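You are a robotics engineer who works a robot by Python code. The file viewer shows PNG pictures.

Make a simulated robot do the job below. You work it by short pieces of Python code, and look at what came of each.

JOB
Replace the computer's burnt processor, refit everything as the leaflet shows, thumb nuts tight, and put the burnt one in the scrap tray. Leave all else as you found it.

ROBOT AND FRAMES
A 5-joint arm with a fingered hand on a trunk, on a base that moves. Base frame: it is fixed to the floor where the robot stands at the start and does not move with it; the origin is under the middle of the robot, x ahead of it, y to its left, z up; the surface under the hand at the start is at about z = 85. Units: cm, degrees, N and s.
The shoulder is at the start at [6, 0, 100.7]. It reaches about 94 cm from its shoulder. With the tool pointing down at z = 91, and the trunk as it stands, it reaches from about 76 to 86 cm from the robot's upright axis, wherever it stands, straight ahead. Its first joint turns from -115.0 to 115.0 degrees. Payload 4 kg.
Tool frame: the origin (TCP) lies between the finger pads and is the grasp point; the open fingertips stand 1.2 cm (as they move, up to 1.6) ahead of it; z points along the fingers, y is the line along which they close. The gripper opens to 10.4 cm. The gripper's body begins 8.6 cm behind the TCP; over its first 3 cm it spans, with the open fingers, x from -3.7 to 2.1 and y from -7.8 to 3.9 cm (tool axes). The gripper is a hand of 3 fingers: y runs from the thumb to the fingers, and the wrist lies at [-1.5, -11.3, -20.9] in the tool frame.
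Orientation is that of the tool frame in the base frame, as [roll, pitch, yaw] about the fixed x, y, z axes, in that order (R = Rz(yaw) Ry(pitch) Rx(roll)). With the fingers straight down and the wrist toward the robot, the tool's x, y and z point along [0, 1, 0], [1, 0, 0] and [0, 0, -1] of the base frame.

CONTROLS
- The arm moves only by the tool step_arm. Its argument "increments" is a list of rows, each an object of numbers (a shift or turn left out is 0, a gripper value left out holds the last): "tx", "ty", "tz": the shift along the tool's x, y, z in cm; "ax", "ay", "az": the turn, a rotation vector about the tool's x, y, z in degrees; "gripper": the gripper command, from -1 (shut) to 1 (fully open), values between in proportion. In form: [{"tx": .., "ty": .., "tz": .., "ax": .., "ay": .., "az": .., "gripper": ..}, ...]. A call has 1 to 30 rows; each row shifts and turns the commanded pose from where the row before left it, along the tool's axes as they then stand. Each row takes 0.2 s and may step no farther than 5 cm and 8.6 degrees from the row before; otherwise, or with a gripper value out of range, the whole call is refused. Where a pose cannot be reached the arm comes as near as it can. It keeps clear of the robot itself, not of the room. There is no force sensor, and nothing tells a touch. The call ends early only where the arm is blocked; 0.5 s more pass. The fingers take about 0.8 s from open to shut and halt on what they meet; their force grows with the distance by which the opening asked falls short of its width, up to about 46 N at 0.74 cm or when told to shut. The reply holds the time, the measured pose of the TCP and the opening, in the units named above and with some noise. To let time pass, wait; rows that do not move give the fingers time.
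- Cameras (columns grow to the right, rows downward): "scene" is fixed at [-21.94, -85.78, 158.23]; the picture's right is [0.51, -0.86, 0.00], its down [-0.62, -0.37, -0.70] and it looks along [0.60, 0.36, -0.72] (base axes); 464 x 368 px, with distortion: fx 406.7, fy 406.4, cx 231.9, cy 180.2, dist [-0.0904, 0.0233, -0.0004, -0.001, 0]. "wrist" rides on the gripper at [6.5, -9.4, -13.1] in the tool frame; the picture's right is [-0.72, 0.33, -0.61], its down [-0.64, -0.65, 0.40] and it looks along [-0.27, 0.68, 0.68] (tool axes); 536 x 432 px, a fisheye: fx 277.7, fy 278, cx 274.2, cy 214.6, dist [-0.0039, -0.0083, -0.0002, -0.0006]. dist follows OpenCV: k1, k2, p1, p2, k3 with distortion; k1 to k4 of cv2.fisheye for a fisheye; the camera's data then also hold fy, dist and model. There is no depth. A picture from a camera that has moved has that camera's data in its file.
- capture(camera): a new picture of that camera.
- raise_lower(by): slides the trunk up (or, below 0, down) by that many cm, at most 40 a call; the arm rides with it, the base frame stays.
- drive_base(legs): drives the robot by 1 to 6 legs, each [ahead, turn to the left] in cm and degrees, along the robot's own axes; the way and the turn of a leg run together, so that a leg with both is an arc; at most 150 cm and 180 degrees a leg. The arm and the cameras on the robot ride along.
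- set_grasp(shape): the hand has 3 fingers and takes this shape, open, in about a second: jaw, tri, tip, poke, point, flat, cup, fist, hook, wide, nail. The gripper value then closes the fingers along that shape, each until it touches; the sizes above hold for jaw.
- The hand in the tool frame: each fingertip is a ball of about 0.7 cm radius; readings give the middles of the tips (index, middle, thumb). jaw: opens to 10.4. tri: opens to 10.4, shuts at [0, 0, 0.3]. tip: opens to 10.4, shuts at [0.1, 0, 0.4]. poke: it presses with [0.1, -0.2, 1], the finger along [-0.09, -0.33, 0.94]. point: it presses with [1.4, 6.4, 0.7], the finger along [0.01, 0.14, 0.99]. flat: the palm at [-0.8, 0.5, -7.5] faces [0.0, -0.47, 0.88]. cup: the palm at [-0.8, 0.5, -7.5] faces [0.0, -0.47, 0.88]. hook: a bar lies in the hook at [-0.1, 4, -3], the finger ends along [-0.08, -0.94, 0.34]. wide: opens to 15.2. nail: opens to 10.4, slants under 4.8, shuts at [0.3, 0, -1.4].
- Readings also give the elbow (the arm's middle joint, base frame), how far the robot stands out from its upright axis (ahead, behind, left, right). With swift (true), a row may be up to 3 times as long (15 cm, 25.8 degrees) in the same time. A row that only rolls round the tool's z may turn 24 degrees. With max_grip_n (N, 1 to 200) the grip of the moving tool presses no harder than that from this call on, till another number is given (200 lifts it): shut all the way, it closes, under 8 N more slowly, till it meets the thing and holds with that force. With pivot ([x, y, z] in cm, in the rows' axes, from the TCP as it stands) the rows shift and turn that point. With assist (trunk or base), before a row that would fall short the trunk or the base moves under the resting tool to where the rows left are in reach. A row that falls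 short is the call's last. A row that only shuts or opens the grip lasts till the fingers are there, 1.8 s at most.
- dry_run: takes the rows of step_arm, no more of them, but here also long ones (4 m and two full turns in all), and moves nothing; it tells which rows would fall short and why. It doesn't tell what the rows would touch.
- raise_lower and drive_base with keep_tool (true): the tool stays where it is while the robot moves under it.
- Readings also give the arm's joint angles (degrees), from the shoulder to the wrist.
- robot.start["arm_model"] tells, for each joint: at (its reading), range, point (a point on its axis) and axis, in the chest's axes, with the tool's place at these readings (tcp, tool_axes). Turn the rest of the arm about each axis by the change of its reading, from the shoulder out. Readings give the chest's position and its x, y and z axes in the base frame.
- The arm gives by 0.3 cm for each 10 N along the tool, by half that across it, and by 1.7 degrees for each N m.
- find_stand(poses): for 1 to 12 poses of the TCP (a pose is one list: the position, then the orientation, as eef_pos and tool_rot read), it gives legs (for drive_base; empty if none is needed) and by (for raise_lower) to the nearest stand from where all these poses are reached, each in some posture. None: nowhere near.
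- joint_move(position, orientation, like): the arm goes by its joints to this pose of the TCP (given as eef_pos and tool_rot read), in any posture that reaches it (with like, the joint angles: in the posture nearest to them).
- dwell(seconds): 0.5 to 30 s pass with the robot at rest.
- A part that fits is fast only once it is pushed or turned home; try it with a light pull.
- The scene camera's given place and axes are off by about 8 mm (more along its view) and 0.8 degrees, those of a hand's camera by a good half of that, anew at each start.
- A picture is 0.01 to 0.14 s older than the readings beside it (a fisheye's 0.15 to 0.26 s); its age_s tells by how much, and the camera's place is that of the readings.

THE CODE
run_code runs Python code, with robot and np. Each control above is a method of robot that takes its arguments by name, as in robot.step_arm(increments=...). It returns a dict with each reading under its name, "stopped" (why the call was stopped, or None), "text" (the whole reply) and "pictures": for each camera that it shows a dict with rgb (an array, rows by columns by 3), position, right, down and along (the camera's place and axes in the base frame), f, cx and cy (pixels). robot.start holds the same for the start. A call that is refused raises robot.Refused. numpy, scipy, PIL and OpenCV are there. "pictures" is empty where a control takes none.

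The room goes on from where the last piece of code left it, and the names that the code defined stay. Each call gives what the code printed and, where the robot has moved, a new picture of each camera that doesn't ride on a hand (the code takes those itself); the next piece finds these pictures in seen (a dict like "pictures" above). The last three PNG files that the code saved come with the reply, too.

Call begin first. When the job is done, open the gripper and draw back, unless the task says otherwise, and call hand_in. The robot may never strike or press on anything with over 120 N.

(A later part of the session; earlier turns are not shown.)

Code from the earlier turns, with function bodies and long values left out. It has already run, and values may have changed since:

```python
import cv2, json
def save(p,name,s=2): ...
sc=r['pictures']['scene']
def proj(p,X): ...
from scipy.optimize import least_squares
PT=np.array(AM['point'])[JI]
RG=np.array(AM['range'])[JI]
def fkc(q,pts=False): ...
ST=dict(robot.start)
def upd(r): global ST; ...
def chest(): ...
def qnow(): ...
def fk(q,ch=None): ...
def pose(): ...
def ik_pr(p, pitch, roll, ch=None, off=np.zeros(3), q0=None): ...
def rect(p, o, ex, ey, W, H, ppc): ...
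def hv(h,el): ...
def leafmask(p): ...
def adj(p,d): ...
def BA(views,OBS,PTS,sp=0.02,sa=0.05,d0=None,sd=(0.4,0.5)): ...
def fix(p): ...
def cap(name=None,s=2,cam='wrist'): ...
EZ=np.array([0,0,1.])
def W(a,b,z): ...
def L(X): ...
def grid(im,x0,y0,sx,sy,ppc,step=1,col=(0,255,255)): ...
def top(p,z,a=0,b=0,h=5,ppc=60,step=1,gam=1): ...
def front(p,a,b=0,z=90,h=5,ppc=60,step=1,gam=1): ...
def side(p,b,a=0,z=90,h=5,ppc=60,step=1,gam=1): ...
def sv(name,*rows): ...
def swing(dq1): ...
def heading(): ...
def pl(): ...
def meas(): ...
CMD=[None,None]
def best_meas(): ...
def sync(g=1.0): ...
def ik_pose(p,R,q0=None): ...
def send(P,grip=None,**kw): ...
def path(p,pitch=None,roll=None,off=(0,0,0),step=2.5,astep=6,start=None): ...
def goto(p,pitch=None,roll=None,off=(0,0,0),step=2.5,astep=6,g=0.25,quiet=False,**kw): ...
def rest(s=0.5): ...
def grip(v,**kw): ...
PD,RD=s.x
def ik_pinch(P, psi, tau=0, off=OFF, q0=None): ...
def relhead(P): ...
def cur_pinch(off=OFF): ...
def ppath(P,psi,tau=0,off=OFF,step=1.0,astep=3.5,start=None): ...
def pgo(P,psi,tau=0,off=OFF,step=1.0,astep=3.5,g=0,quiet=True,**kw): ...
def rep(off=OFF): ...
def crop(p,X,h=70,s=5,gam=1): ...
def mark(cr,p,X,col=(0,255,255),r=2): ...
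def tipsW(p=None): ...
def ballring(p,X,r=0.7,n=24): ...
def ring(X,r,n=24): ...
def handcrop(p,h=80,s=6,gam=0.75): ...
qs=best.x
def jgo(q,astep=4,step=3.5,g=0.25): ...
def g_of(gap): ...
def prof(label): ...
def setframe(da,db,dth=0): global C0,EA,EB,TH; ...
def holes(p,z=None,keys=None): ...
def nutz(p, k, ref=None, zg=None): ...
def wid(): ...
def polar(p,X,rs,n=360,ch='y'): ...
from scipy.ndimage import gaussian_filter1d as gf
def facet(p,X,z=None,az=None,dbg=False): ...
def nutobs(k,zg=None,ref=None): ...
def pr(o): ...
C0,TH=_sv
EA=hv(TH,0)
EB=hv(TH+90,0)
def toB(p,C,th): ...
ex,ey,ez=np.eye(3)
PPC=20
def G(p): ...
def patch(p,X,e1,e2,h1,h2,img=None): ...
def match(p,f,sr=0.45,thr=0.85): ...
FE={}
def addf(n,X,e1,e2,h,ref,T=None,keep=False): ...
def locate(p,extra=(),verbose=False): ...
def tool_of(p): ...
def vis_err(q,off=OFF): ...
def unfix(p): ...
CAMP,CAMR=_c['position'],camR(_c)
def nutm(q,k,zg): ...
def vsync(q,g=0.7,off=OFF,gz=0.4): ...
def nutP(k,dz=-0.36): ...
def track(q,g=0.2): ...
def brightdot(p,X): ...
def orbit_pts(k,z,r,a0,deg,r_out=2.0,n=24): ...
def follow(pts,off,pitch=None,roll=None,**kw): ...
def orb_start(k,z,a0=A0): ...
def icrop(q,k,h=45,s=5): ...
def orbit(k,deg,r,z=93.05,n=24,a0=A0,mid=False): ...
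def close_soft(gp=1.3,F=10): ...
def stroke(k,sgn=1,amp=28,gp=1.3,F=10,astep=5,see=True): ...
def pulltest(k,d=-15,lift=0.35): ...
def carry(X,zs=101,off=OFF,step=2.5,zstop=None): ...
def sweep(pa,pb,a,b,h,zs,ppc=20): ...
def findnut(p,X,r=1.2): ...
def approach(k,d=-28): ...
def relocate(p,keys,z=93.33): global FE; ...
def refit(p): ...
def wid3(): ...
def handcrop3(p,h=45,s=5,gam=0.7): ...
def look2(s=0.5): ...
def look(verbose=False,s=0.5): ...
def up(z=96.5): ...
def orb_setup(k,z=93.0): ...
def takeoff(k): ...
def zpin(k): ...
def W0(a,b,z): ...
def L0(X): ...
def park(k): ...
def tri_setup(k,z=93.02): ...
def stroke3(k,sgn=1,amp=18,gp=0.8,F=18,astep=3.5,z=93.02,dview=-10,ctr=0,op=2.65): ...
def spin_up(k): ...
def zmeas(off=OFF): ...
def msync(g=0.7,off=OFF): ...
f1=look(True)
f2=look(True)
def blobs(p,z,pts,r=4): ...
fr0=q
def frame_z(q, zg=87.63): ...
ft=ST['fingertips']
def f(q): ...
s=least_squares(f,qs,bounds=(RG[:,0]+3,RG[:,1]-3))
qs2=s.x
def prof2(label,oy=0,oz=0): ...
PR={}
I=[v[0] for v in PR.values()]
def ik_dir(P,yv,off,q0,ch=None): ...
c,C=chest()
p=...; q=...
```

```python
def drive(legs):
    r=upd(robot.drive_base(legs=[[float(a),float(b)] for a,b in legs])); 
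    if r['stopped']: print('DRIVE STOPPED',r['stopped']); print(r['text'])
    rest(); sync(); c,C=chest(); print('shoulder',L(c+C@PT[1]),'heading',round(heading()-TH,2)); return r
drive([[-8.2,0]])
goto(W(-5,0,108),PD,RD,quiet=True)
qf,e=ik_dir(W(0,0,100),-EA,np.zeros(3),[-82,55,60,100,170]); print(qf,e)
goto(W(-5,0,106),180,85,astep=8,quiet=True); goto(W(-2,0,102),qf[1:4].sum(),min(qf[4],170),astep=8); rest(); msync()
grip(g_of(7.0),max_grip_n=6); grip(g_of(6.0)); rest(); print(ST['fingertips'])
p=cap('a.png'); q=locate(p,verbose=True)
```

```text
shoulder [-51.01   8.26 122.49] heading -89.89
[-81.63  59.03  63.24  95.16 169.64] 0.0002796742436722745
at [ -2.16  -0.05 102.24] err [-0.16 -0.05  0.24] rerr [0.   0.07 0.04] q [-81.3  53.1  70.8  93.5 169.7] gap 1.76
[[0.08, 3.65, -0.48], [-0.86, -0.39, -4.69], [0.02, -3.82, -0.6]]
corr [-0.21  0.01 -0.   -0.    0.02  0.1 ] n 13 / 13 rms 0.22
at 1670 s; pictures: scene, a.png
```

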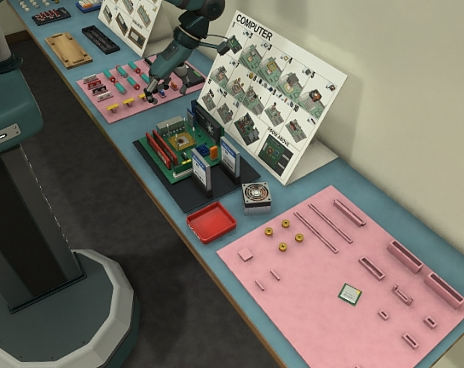

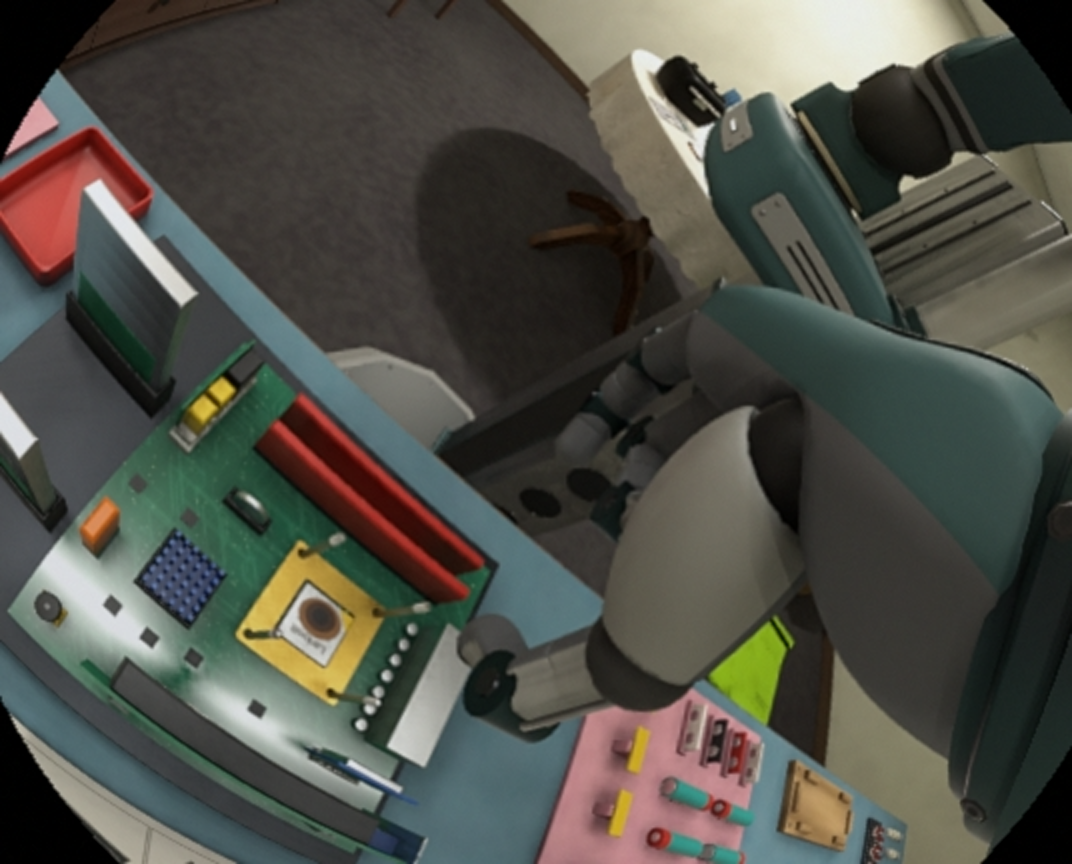

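```python
Z0=np.zeros(3)
def fgo(a,b,z,tau=0,psi=180,step=0.8,astep=3,off=Z0,**kw):
    pm,Rn=CMD; y0=Rn[:,1]; y1=hv(TH+psi,tau); A=pm+Rn@off; P=W(a,b,z); q,_=ik_pose(pm,Rn)
    n=int(max(1,np.ceil(np.linalg.norm(P-A)/step),np.ceil(np.degrees(np.arccos(np.clip(y0@y1,-1,1)))/astep))); out=[]
    for i in range(1,n+1):
        s=i/n; y=y0+(y1-y0)*s; q,e=ik_dir(A+(P-A)*s,y/np.linalg.norm(y),off,q)
        if e>0.01 or np.any(q<RG[:,0]) or np.any(q>RG[:,1]): raise Exception('unreachable %s'%q)
        out.append(fk(q))
    return send(out,**kw)
def tips2(): ft=np.array(ST['fingertips']); return np.r_[ft[0],ft[2]]
def where(q): a,R=tool_of(q); return L(a)
grip(g_of(5.6))
fgo(0.1,0,97,-2); q=look2(); print(q['corr'],vsync(q,g=1,gz=0.7,off=Z0))
fgo(0.1,0,92,-2); q=look2(); print(q['corr'],vsync(q,g=0.7,gz=0.5,off=Z0)); ims=[handcrop(q,100,3)[0]]
for z in(89.5,88.3,87.8):
    fgo(0.1,0,z,-2,step=0.5); q=look2(); print(z,q['corr'][:3],vis_err(q,Z0),tips2()); ims.append(handcrop(q,100,3)[0])
    if z>88: vsync(q,g=0.6,gz=0.4,off=Z0)
sv('a.png',ims[:2],ims[2:])
```

```text
[-0.12  0.01  0.02  0.    0.01  0.05] [-0.25  0.01 -0.18]
FIX [-0.04 -0.01 -0.   -0.   -0.01  0.04]
Traceback (most recent call last):
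  File "code88", line 15, in <module>
    fgo(0.1,0,92,-2); q=look2(); print(q['corr'],vsync(q,g=0.7,gz=0.5,off=Z0)); ims=[handcrop(q,100,3)[0]]
                        ~~~~~^^
  File "code58", line 4, in look2
    if q is None or q['n']<6 or np.abs(q['corr'][:2]).max()>0.3: print('FIX',None if q is None else q['corr']); globals()['lastp']=p; raise Exception('board moved or no fix')
                                                                                                                                      ^^^^^^^^^^^^^^^^^^^^^^^^^^^^^^^^^^^^^^^^
Exception: board moved or no fix
at 1676 s; pictures: scene
```

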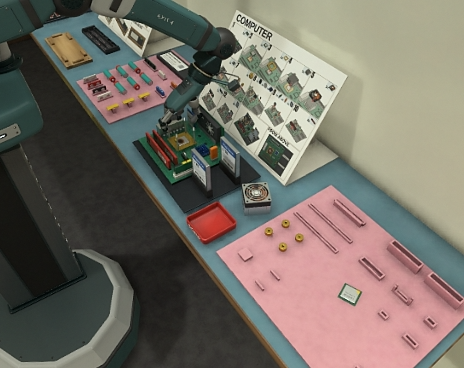

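```python
q=locate(lastp,verbose=True); cr=crop(q,W(0,-2,88),200,3,0.8)
for n,f in FE.items(): mark(cr,q,W(*f['X']),(255,0,255),4)
sv('a.png',cr[0]); print(vis_err(q,Z0))
```

```text
corr [-0.04 -0.01 -0.   -0.   -0.01  0.04] n 4 / 5 rms 0.21
[0.05 0.11 0.04]
at 1676 s; pictures: a.png
```

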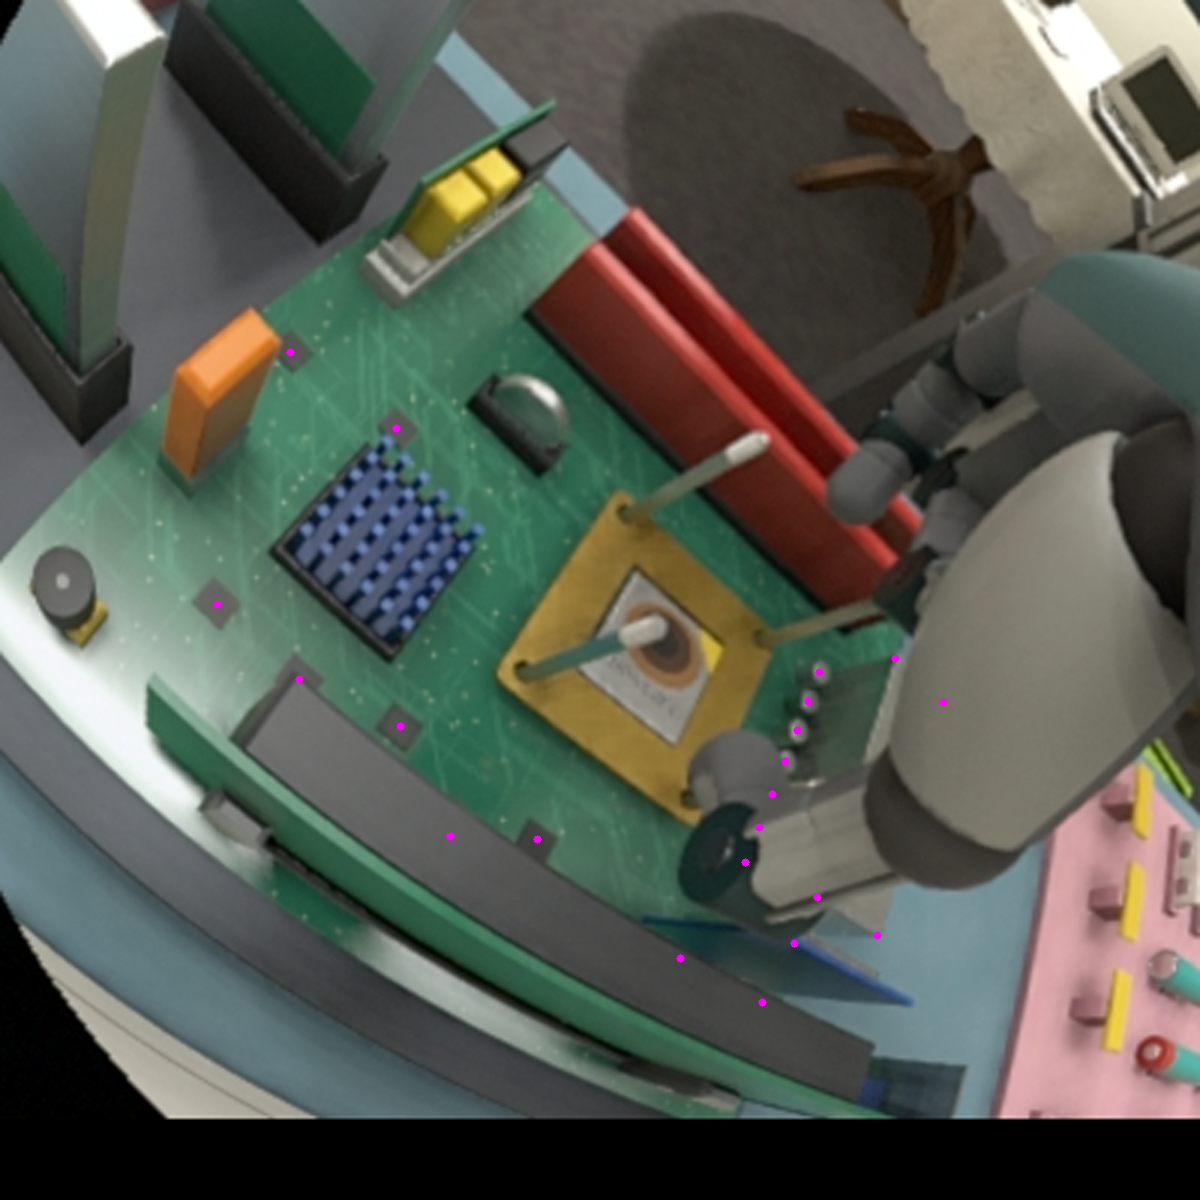

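```python
def addpcb(tag,src,pts,h=0.9,z=86.98):
    pb=toB(src,C0,TH); G(pb); n=0
    for a,b in pts:
        X=np.array([a,b,z]); T=patch(pb,X,ex,ey,h,h)
        if T is None: continue
        T=cv2.GaussianBlur(T,(0,0),0.6); T=T-cv2.GaussianBlur(T,(0,0),5)
        FE['%s_%g_%g'%(tag,a,b)]=dict(X=X,e1=ex,e2=ey,h=(h,h),T=T,hp=True); n+=1
    return n
def match(p,f,sr=0.45,thr=0.85):
    X=f['X']; n=np.cross(f['e1'],f['e2']); d=X-p['position']
    if abs(d@n)/np.linalg.norm(d)<0.35: return None
    A=patch(p,X,f['e1'],f['e2'],f['h'][0]+sr,f['h'][1]+sr)
    if A is None: return None
    if f.get('hp'): A=cv2.GaussianBlur(A,(0,0),0.6); A=A-cv2.GaussianBlur(A,(0,0),5); thr=0.55
    m=cv2.matchTemplate(A,f['T'],cv2.TM_CCOEFF_NORMED); y,x=np.unravel_index(m.argmax(),m.shape)
    if m.max()<thr or min(x,y)==0 or x==m.shape[1]-1 or y==m.shape[0]-1: return None
    dx=x-(m.shape[1]-1)/2+0.5*(m[y,x-1]-m[y,x+1])/(m[y,x-1]-2*m[y,x]+m[y,x+1]); dy=y-(m.shape[0]-1)/2+0.5*(m[y-1,x]-m[y+1,x])/(m[y-1,x]-2*m[y,x]+m[y+1,x])
    return proj(p,X+f['e1']*dx/PPC+f['e2']*dy/PPC)[0],m.max()
pts=[(-0.8,-4.3),(-0.9,-6.1),(-1.6,-9.0),(-3.6,-9.0),(1.5,-9.3),(5.0,-2.0),(4.2,-1.2),(3.6,-9.3),(-1.2,-10.8),(1.0,-4.0)]
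print(addpcb('pa',f1,pts,0.75))
q=locate(lastp,verbose=True)
pb=toB(q,C0,TH); G(pb)
for n,f in FE.items():
    m=match(pb,f,0.3,0.7)
    if m: print(n,m[0]-proj(pb,f['X'])[0],round(float(m[1]),2))
sv('a.png',[top(f1,86.98,0,-5,h=7,ppc=45),top(q,86.98,0,-5,h=7,ppc=45)])
```

```text
9
corr [-0.06 -0.01 -0.04  0.02  0.    0.  ] n 7 / 9 rms 0.26
cap1 [-0.21 -0.04] 0.92
cap2 [-0.13  0.04] 0.93
chip0 [-0.17  0.86] 0.9
chip3 [ 0.44 -0.21] 0.9
chip5 [0.93 1.21] 0.77
cap0 [ 0.05 -0.3 ] 0.92
cap3 [ 0.5  -0.28] 0.78
chip1 [0.15 0.01] 0.78
io-3.75.5 [ 0.31 -1.21] 0.71
pa_-1.6_-9 [-0.02 -0.04] 0.84
pa_4.2_-1.2 [0.43 0.88] 0.75
pa_3.6_-9.3 [-0.07  0.07] 0.65
pa_-1.2_-10.8 [ 0.06 -0.13] 0.74
at 1676 s; pictures: a.png
```

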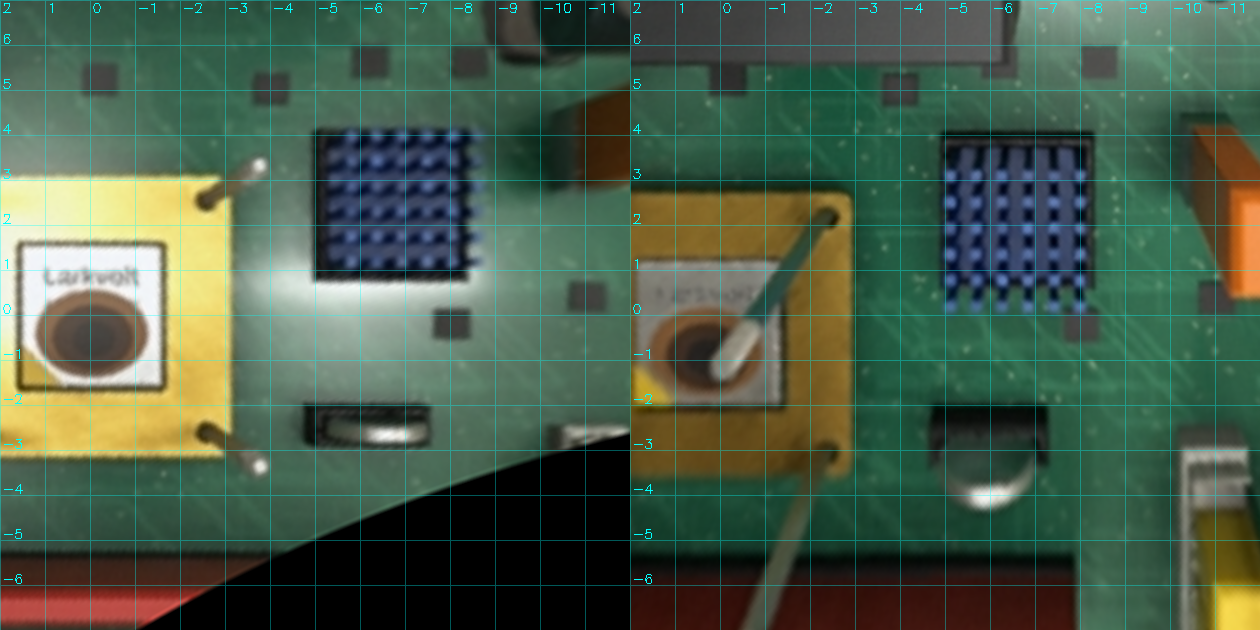

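```python
pts=[(-0.8,-4.1),(-1.0,-6.0),(-1.3,-8.0),(-3.6,-9.0),(1.5,-9.3),(-1.6,-9.4),(3.6,-9.3),(-1.2,-10.8),(1.0,-4.0),(2.8,-4.0),(4.1,-2.0),(4.1,-0.5),(-3.8,-3.9),(-4.3,-1.5),(-4.3,0.3),(5.0,-7.3),(6.9,-9.0)]
print(addpcb('pf',q,pts,0.7))
vsync(q,g=0.7,gz=0.5,off=Z0); ims=[handcrop(q,100,3)[0]]
for z in(89.5,88.3,87.8):
    fgo(0.1,0,z,-2,step=0.5); q=look2(); print(z,q['corr'][:3],q['n'],vis_err(q,Z0),tips2()); ims.append(handcrop(q,100,3)[0])
    if z>88: vsync(q,g=0.6,gz=0.4,off=Z0)
sv('a.png',ims[:2],ims[2:])
```

```text
17
89.5 [-0.25 -0.12  0.02] 25 [-0.05  0.03 -0.05] [-0.03  3.56 -0.81  0.05 -3.59 -0.97]
88.3 [-0.13 -0.04 -0.  ] 17 [ 0.05 -0.06  0.1 ] [-0.03  3.56 -0.81  0.05 -3.59 -0.97]
87.8 [-0.12 -0.14  0.01] 17 [ 0.07  0.03 -0.03] [-0.05  3.36 -0.83  0.05 -3.59 -0.97]
at 1681 s; pictures: scene, a.png
```

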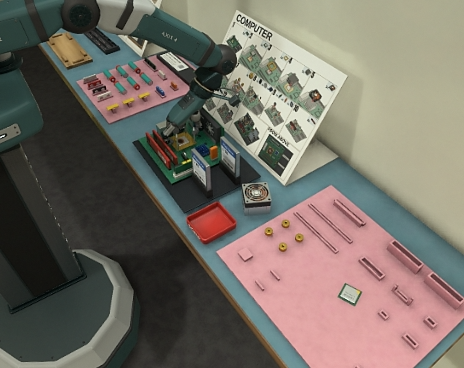

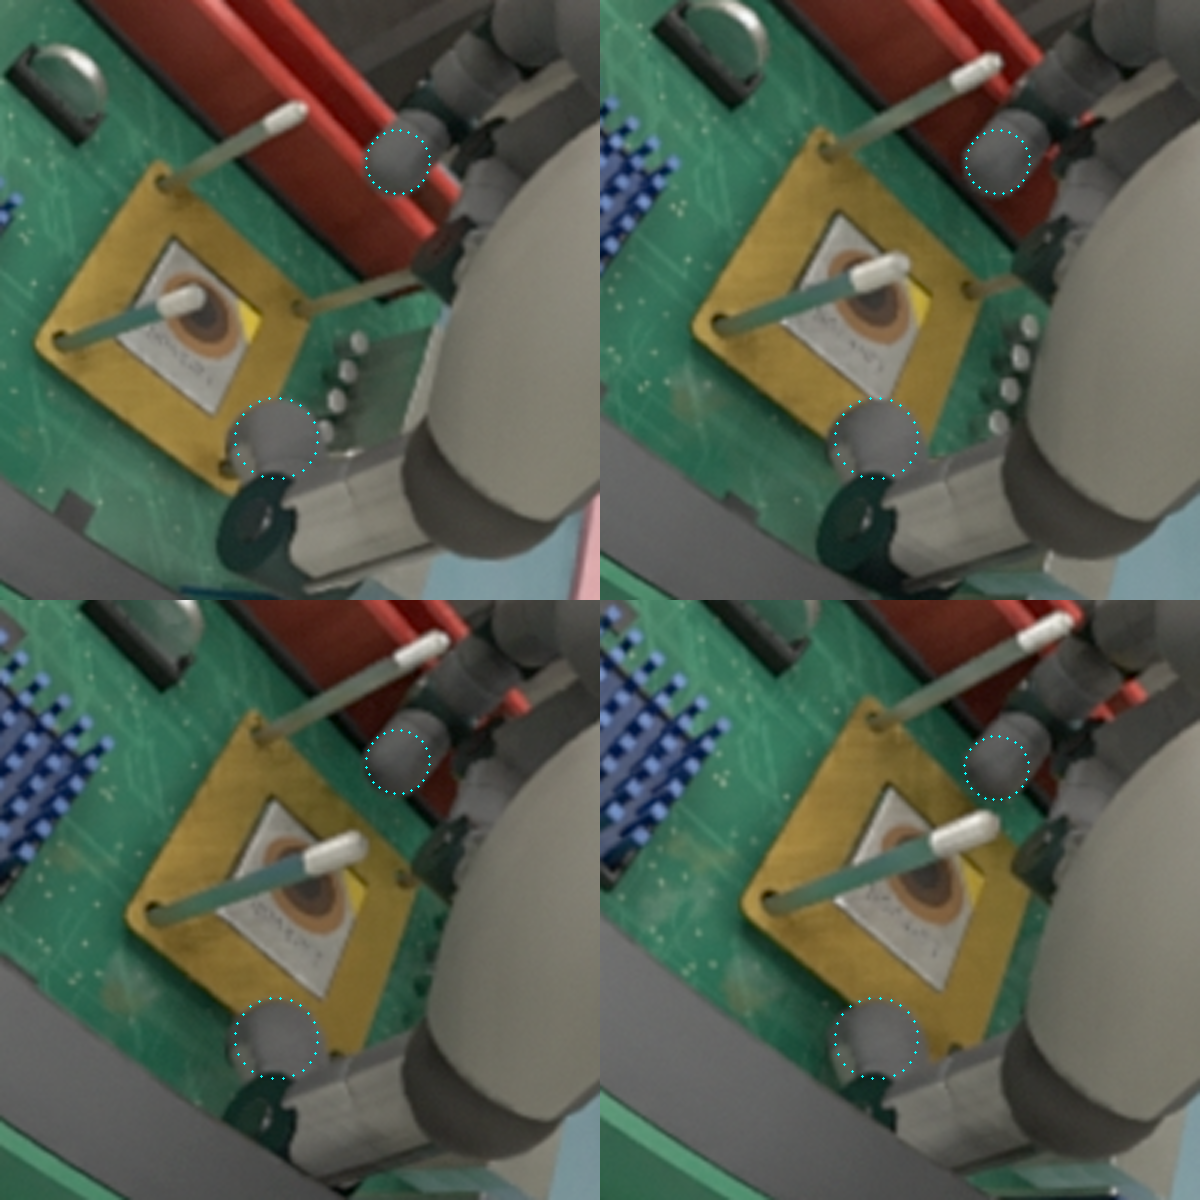

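```python
def fz(q,zg=87.63):
    # height of the frame's right edge (b=-3) near a=0, seen from the flipped side
    A=rect(q,W(0.3,-2.3,zg),-EB,-EA,2.0,0.6,100).astype(float); y=(A[...,0]-0.3*A[...,2]).mean(0); g=-np.gradient(gf(y,3)); bf=-2.3-(g.argmax()+.5)/100
    return round(float(bf),2)
TAU=-3.5; SH_=0.28
fgo(SH_,0,88.0,TAU); grip(g_of(6.05),max_grip_n=6)
fgo(SH_,0,87.68,TAU); q=look2(); print('6.0',vis_err(q,Z0),tips2()); ims=[handcrop(q,90,3)[0]]
for gp,z in[(5.65,87.35),(5.25,87.12),(4.6,87.0),(4.0,87.0)]:
    fgo(SH_,0,z,TAU,grip=g_of(gp),max_grip_n=6); q=look2(0.8); print(gp,z,vis_err(q,Z0),tips2(),q['corr'][:2]); ims.append(handcrop(q,90,3)[0])
fgo(SH_,0,87.9,TAU,step=0.2); q=look2(); print('lift',vis_err(q,Z0),tips2()); ims.append(handcrop(q,90,3)[0])
sv('a.png',ims[:3],ims[3:])
```

```text
FIX [-0.35  0.05 -0.03 -0.   -0.02  0.03]
Traceback (most recent call last):
  File "code92", line 8, in <module>
    fgo(SH_,0,87.68,TAU); q=look2(); print('6.0',vis_err(q,Z0),tips2()); ims=[handcrop(q,90,3)[0]]
                            ~~~~~^^
  File "code58", line 4, in look2
    if q is None or q['n']<6 or np.abs(q['corr'][:2]).max()>0.3: print('FIX',None if q is None else q['corr']); globals()['lastp']=p; raise Exception('board moved or no fix')
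                                                                                                                                      ^^^^^^^^^^^^^^^^^^^^^^^^^^^^^^^^^^^^^^^^
Exception: board moved or no fix
at 1683 s; pictures: scene
```

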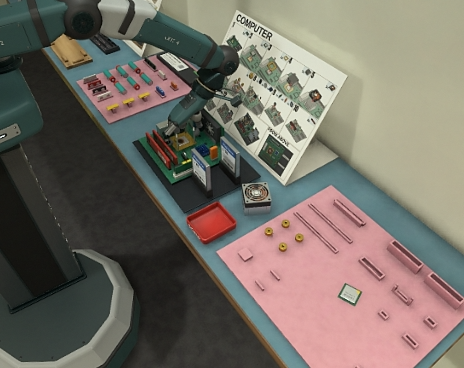

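```python
CMD[0]=CMD[0]+EA*0.18; setframe(0.18,0.04)
q=look2(); print(q['corr'],q['n'],vis_err(q,Z0),tips2(),where(q)); sv('a.png',handcrop(q,100,5)[0])
```

```text
[-0.17  0.09 -0.02 -0.02 -0.03 -0.01] 15 [ 0.1   0.12 -0.01] [ 0.05  3.79 -0.55  0.04 -3.79 -0.63] [ 0.38  0.08 87.67]
at 1684 s; pictures: scene, a.png
```

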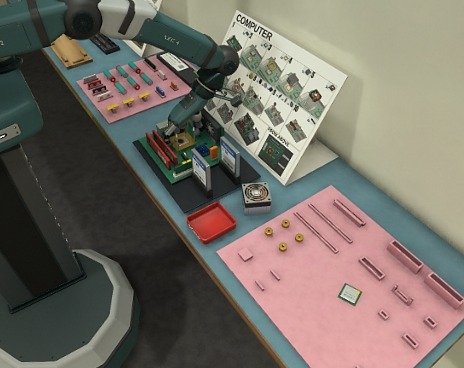

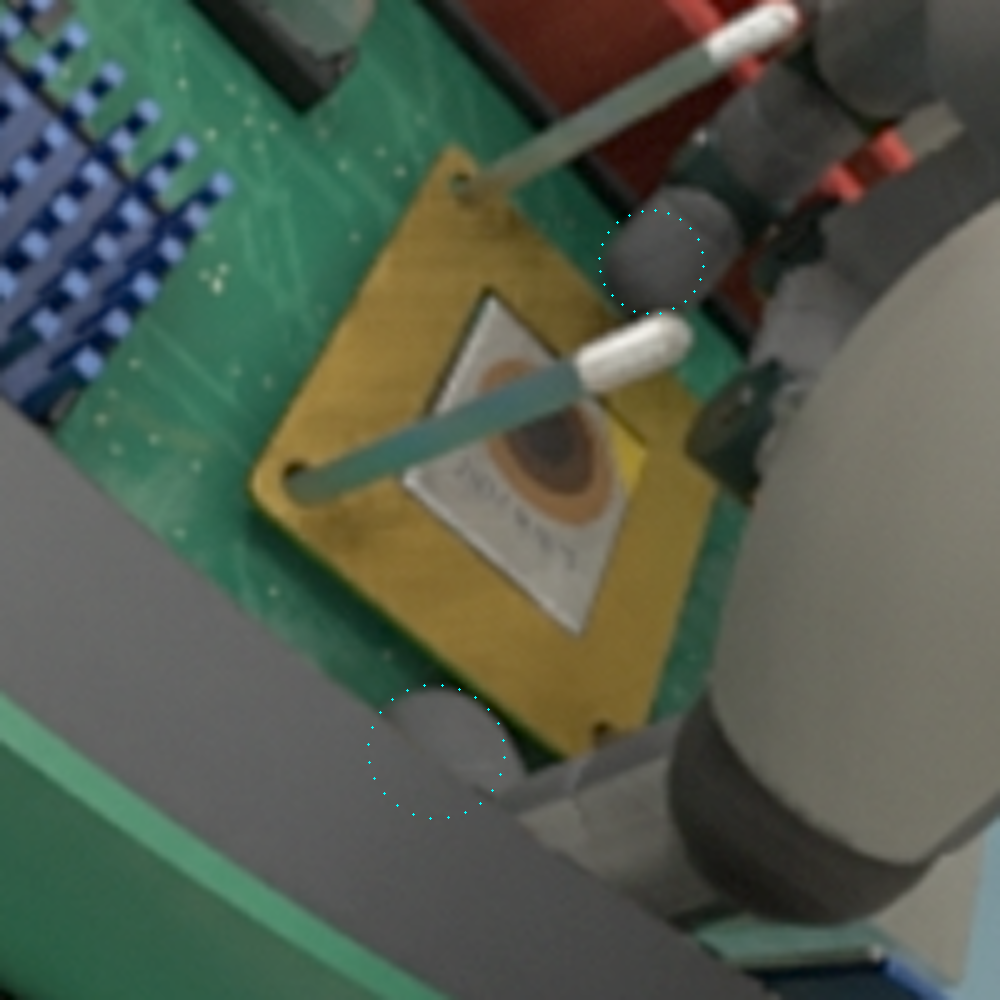

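```python
def look2(s=0.5):
    rest(s); p=cap(); q=locate(p)
    if q is None or q['n']<5 or np.abs(q['corr'][:2]).max()>0.4: print('FIX',None if q is None else q['corr']); globals()['lastp']=p; raise Exception('board moved or no fix')
    return q
vsync(q,g=0.7,gz=0.3,off=Z0); ims=[handcrop(q,90,3)[0]]
for gp,z in[(5.65,87.35),(5.25,87.12),(4.6,87.0),(4.0,87.0)]:
    fgo(SH_,0,z,TAU,grip=g_of(gp),max_grip_n=6); q=look2(0.8); print(gp,z,vis_err(q,Z0),tips2(),q['corr'][:2]); ims.append(handcrop(q,90,3)[0])
fgo(SH_,0,87.9,TAU,step=0.2); q=look2(); print('lift',vis_err(q,Z0),tips2()); ims.append(handcrop(q,90,3)[0])
sv('a.png',ims[:3],ims[3:])
```

```text
5.65 87.35 [-0.08 -0.    0.07] [-0.02  3.4  -0.7  -0.01 -3.47 -0.74] [ 0.05 -0.07]
5.25 87.12 [-0.09 -0.    0.22] [-0.04  3.43 -0.75  0.02 -3.3  -0.81] [0.02 0.07]
4.6 87.0 [-0.1   0.02  0.32] [-0.04  3.43 -0.75  0.02 -3.3  -0.81] [0.02 0.08]
4.0 87.0 [-0.09  0.02  0.33] [-0.04  3.43 -0.75  0.02 -3.3  -0.81] [0.03 0.08]
lift [-0.06  0.01  0.1 ] [ 0.07  2.67 -1.31  0.07 -2.6  -1.46]
at 1691 s; pictures: scene, a.png
```

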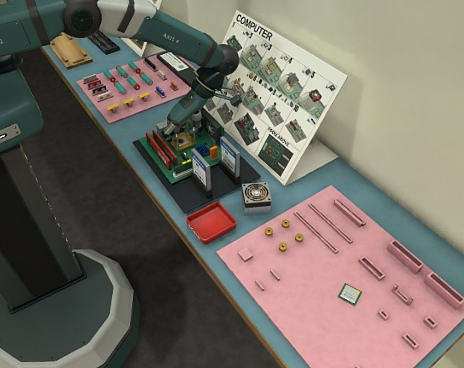

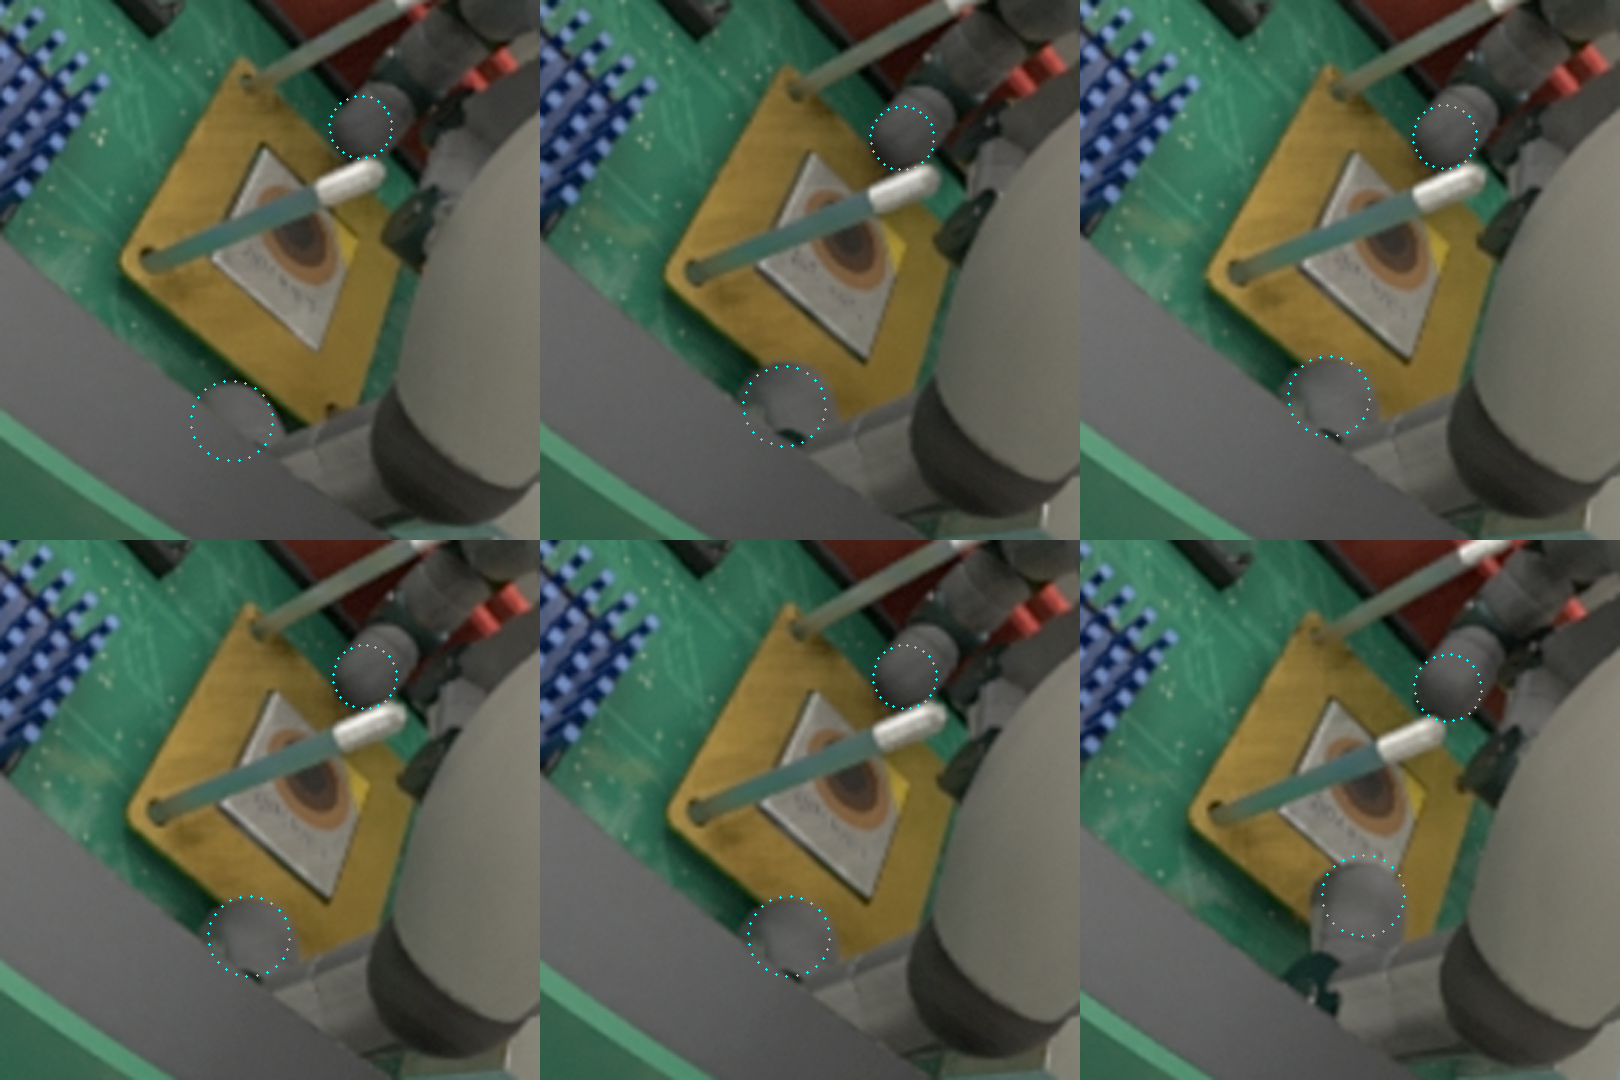

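```python
import inspect
p=cap('w.png',2)
s=cap('s.png',2,'scene')
sv('c.png',[crop(p,W(0,0,87.6),90,5,0.8)[0]])
rep(Z0); print(qnow(), ST['fingertips'])
```

```text
at [ 0.34  0.15 88.  ] err [0.06 0.15 0.1 ] rerr [-0.28 -0.15 -0.04] gap 4.05 tips [ 0.07  2.67 -1.31] [ 0.07 -2.6  -1.46]
[-81.8  77.5  48.7  94.9 169.7] [[0.07, 2.67, -1.31], [-0.92, -0.46, -4.66], [0.07, -2.6, -1.46]]
at 1691 s; pictures: w.png, s.png, c.png
```

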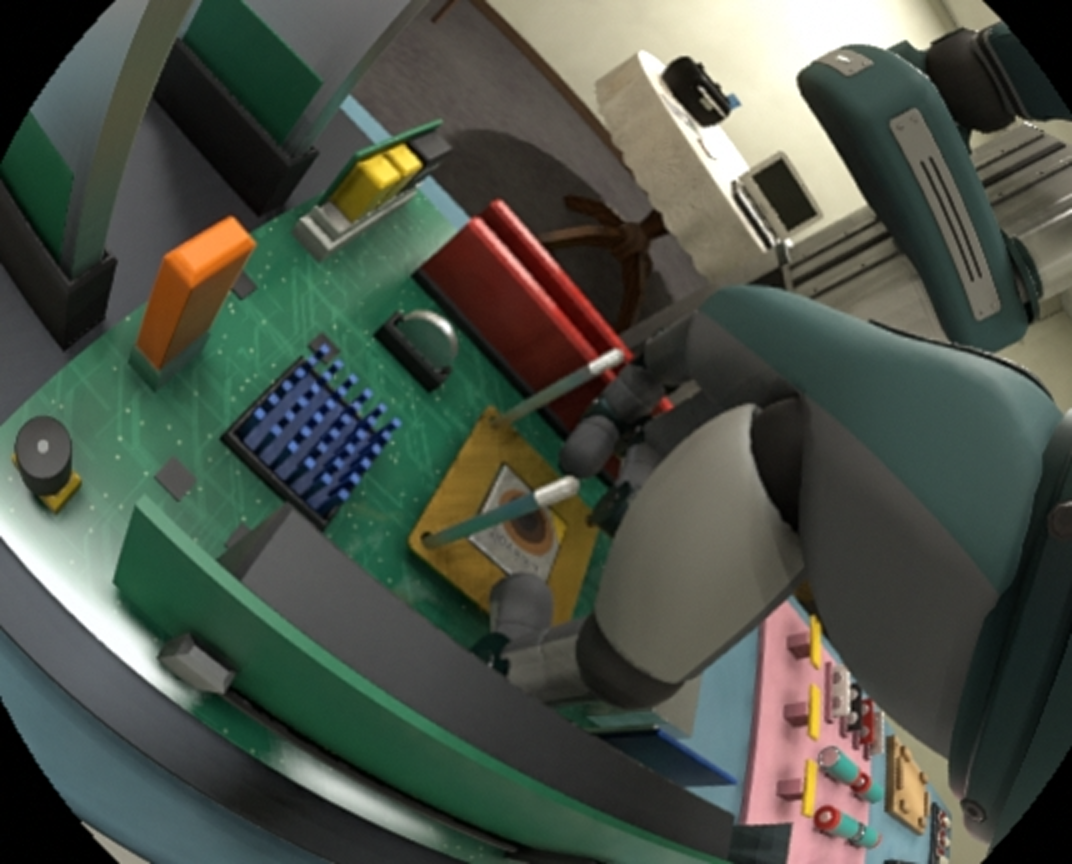

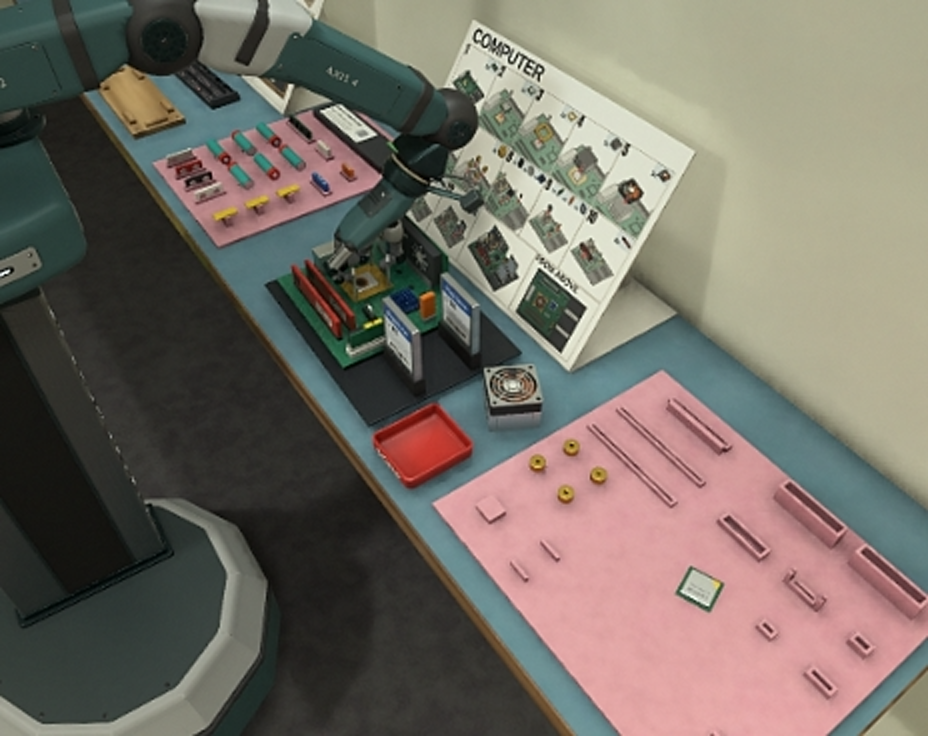

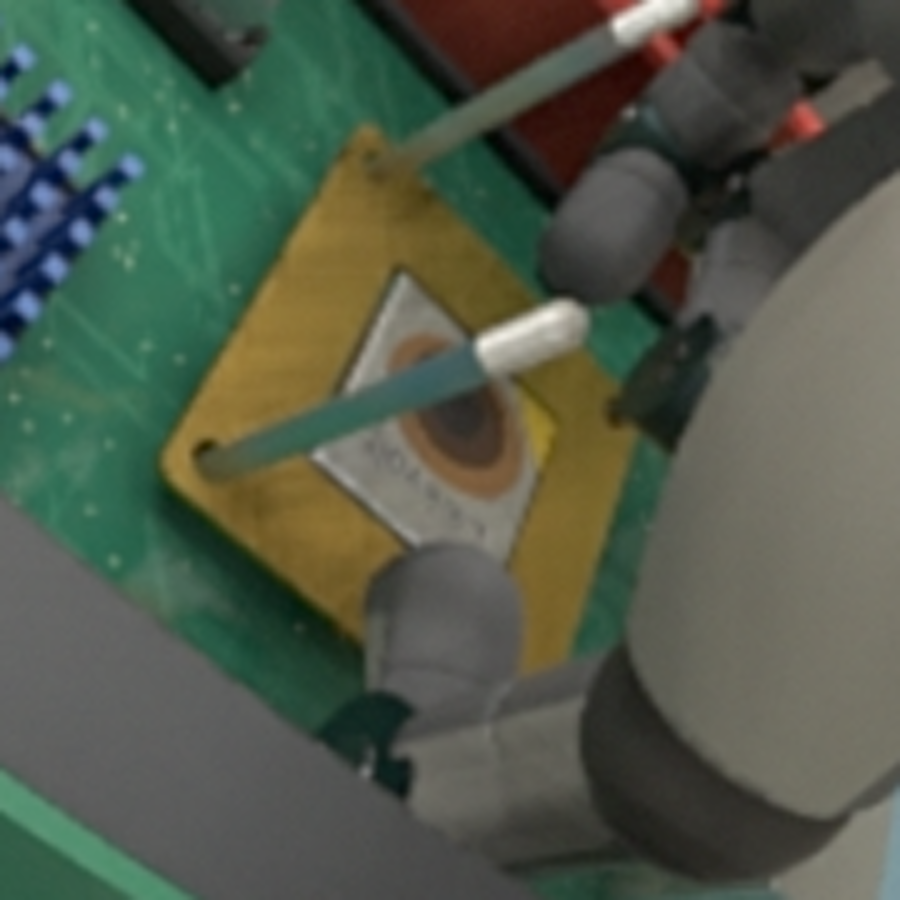

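```python
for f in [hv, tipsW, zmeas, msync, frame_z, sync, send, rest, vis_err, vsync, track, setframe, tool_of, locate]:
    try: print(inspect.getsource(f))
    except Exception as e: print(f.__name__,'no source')
print([L(t) for t in tipsW(p)])
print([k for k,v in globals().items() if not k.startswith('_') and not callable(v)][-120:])
```

```text
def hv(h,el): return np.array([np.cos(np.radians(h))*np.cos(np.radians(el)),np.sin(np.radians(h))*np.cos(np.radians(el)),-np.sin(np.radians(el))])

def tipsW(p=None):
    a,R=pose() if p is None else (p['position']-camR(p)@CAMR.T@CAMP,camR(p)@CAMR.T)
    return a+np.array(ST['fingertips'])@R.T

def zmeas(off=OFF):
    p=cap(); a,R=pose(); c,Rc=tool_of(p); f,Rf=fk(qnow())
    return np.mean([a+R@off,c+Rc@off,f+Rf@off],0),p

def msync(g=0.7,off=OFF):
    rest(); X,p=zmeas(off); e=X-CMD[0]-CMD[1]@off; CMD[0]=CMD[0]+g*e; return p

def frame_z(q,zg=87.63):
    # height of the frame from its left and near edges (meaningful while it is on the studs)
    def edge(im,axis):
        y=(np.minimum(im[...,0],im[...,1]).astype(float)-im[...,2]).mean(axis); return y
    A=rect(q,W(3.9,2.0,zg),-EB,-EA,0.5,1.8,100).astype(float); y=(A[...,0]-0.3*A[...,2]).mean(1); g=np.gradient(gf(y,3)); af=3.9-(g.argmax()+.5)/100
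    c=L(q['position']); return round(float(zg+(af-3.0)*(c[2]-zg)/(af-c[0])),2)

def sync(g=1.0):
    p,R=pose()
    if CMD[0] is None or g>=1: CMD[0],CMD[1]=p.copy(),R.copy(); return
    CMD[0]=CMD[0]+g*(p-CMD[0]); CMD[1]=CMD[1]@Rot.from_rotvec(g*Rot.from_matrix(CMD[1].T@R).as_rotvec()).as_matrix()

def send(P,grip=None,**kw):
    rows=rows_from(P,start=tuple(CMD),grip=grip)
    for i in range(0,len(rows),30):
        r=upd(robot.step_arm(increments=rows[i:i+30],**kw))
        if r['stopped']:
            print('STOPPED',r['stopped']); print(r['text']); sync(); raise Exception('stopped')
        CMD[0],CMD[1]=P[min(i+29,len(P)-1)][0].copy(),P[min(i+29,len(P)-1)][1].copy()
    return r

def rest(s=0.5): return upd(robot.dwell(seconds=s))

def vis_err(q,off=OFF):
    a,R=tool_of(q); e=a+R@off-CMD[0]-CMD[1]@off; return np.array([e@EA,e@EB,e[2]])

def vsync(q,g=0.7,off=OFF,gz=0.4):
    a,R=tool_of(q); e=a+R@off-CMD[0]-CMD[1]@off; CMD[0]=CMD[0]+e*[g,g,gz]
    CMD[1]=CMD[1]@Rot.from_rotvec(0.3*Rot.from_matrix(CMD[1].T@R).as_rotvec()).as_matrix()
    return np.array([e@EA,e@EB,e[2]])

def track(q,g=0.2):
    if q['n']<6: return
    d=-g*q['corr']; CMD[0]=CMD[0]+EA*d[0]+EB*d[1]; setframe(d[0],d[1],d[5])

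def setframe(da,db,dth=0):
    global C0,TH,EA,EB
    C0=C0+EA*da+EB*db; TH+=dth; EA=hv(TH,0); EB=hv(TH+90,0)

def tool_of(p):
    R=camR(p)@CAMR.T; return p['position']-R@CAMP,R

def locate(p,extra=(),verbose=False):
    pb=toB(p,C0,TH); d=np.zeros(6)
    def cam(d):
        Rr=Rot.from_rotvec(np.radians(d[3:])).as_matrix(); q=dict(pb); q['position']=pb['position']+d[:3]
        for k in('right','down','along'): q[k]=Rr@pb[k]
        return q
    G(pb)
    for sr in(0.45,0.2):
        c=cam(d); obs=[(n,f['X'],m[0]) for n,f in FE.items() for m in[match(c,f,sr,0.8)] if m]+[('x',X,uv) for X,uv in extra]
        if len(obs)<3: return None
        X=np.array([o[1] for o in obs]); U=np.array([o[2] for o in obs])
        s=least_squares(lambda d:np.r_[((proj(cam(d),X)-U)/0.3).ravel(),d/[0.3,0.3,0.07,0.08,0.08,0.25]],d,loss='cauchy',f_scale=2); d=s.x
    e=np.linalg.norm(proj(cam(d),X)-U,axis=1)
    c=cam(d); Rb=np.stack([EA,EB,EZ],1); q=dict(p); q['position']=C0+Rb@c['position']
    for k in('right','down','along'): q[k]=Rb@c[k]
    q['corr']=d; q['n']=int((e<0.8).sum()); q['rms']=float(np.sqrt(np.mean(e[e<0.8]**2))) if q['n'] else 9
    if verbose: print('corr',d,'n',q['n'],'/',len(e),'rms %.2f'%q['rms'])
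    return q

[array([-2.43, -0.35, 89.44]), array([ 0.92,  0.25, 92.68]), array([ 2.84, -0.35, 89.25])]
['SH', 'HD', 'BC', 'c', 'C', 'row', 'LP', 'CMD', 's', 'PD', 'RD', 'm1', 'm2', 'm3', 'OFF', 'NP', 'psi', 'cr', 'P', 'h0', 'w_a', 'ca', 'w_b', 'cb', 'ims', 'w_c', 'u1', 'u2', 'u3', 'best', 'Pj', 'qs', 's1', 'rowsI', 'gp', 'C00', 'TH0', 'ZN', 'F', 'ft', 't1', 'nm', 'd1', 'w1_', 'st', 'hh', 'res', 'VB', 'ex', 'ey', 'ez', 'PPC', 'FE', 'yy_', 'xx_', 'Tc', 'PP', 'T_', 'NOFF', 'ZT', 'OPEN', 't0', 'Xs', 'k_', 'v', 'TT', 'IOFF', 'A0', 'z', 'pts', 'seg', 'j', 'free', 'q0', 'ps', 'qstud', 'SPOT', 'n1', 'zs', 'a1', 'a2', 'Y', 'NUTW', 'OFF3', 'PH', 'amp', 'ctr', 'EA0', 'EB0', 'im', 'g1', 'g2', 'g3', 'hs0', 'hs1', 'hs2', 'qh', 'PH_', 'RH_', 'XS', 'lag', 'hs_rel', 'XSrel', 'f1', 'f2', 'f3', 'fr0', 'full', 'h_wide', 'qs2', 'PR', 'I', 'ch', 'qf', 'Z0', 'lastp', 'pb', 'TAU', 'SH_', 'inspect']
at 1691 s; pictures: none, as the robot has not moved
```

```python
pm,Rn=pose(); Rb=np.stack([EA,EB,EZ],1); print(Rb.T@Rn); print([L(t) for t in tipsW()])
for k,v in list(globals().items()):
    if isinstance(v,dict) and 'rgb' in v and 'position' in v and not k.startswith('_'):
        print(k, L(v['position']), np.round(Rb.T@np.array(v['along']),2))
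```

```text
[[-0.01 -1.   -0.07]
 [-0.99 -0.    0.12]
 [-0.12  0.07 -0.99]]
[array([-2.24, -0.08, 89.47]), array([ 1.11,  0.51, 92.7 ]), array([ 3.03, -0.09, 89.27])]
sc [-35.38 -77.29 158.23] [ 0.38  0.58 -0.72]
w [ -9.9    4.02 107.28] [ 0.59 -0.36 -0.72]
w0 [-18.21  16.17 115.22] [ 0.64 -0.36 -0.68]
w1 [-18.22  16.22 137.14] [ 0.64 -0.36 -0.68]
w2 [-18.22  16.21 137.18] [ 0.64 -0.35 -0.68]
q [10.08 -7.4  99.42] [-0.73  0.34 -0.6 ]
p [10.01 -7.52 99.41] [-0.73  0.34 -0.6 ]
wl1 [  5.6    6.75 114.6 ] [ 0.54 -0.44 -0.72]
wl2 [  5.92  -8.34 113.78] [ 0.73 -0.62 -0.27]
wl3 [ -0.46 -12.96 103.92] [ 0.87 -0.49 -0.08]
h_tri [-11.3    9.24 121.08] [ 0.59 -0.45 -0.67]
s [-35.38 -77.29 158.23] [ 0.38  0.58 -0.72]
m1 [-11.81 -21.03 116.71] [ 0.38 -0.63 -0.68]
m2 [-10.49 -32.27 113.05] [ 0.28 -0.68 -0.68]
m3 [ -5.88 -38.93 115.72] [ 0.32 -0.75 -0.57]
w_a [-10.01   3.88 107.31] [ 0.59 -0.36 -0.73]
w_b [ -9.95   3.77 107.42] [ 0.59 -0.36 -0.73]
w_c [-10.     3.82 107.32] [ 0.59 -0.36 -0.72]
u1 [-11.77   4.54 113.81] [ 0.66 -0.32 -0.68]
u2 [ -8.56   1.64 113.57] [ 0.59 -0.31 -0.74]
u3 [-16.67   3.92 109.19] [ 0.85 -0.22 -0.48]
s1 [-35.38 -77.29 158.23] [ 0.38  0.58 -0.72]
t1 [ -1.61   1.52 110.42] [ 0.65 -0.34 -0.68]
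q0 [-10.25   4.39 107.08] [ 0.61 -0.35 -0.71]
qstud [-10.31   4.32 111.5 ] [ 0.61 -0.35 -0.71]
n1 [  3.08 -27.74 104.15] [ 0.35 -0.61 -0.71]
a1 [  2.92 -27.89 100.6 ] [ 0.35 -0.61 -0.71]
a2 [  6.09 -35.59 103.12] [ 0.37 -0.63 -0.68]
g1 [ -0.01   1.22 110.43] [ 0.65 -0.35 -0.68]
g2 [-10.42   3.12 111.46] [ 0.58 -0.37 -0.72]
g3 [-17.71   4.09 105.05] [ 0.91 -0.31 -0.28]
hs0 [ -9.26   6.32 102.95] [ 0.68 -0.28 -0.67]
hs1 [ -9.2    6.44 108.88] [ 0.68 -0.28 -0.67]
hs2 [ -9.15   6.42 110.27] [ 0.68 -0.28 -0.67]
hs_rel [ -0.69 -18.03 100.48] [ 0.5  -0.55 -0.67]
f1 [ -0.08   1.16 110.03] [ 0.65 -0.35 -0.68]
f2 [ -9.62   4.18 109.21] [ 0.6  -0.35 -0.72]
f3 [ -9.17   6.24 107.82] [ 0.68 -0.29 -0.68]
fr0 [ -9.24   6.15 100.97] [ 0.68 -0.28 -0.67]
lastp [10.38 -7.42 99.13] [-0.73  0.34 -0.6 ]
pb [-41.62   7.13 103.76] [-0.79 -0.01 -0.62]
at 1691 s; pictures: none, as the robot has not moved
```

```python
sv('a.png',[top(f1,87.0,0,0,9,55,gam=0.8)])
sv('b.png',[top(f2,87.0,0,0,9,55,gam=0.8)])
save(fr0,'c.png',2)
```

```text
at 1691 s; pictures: a.png, b.png, c.png
```

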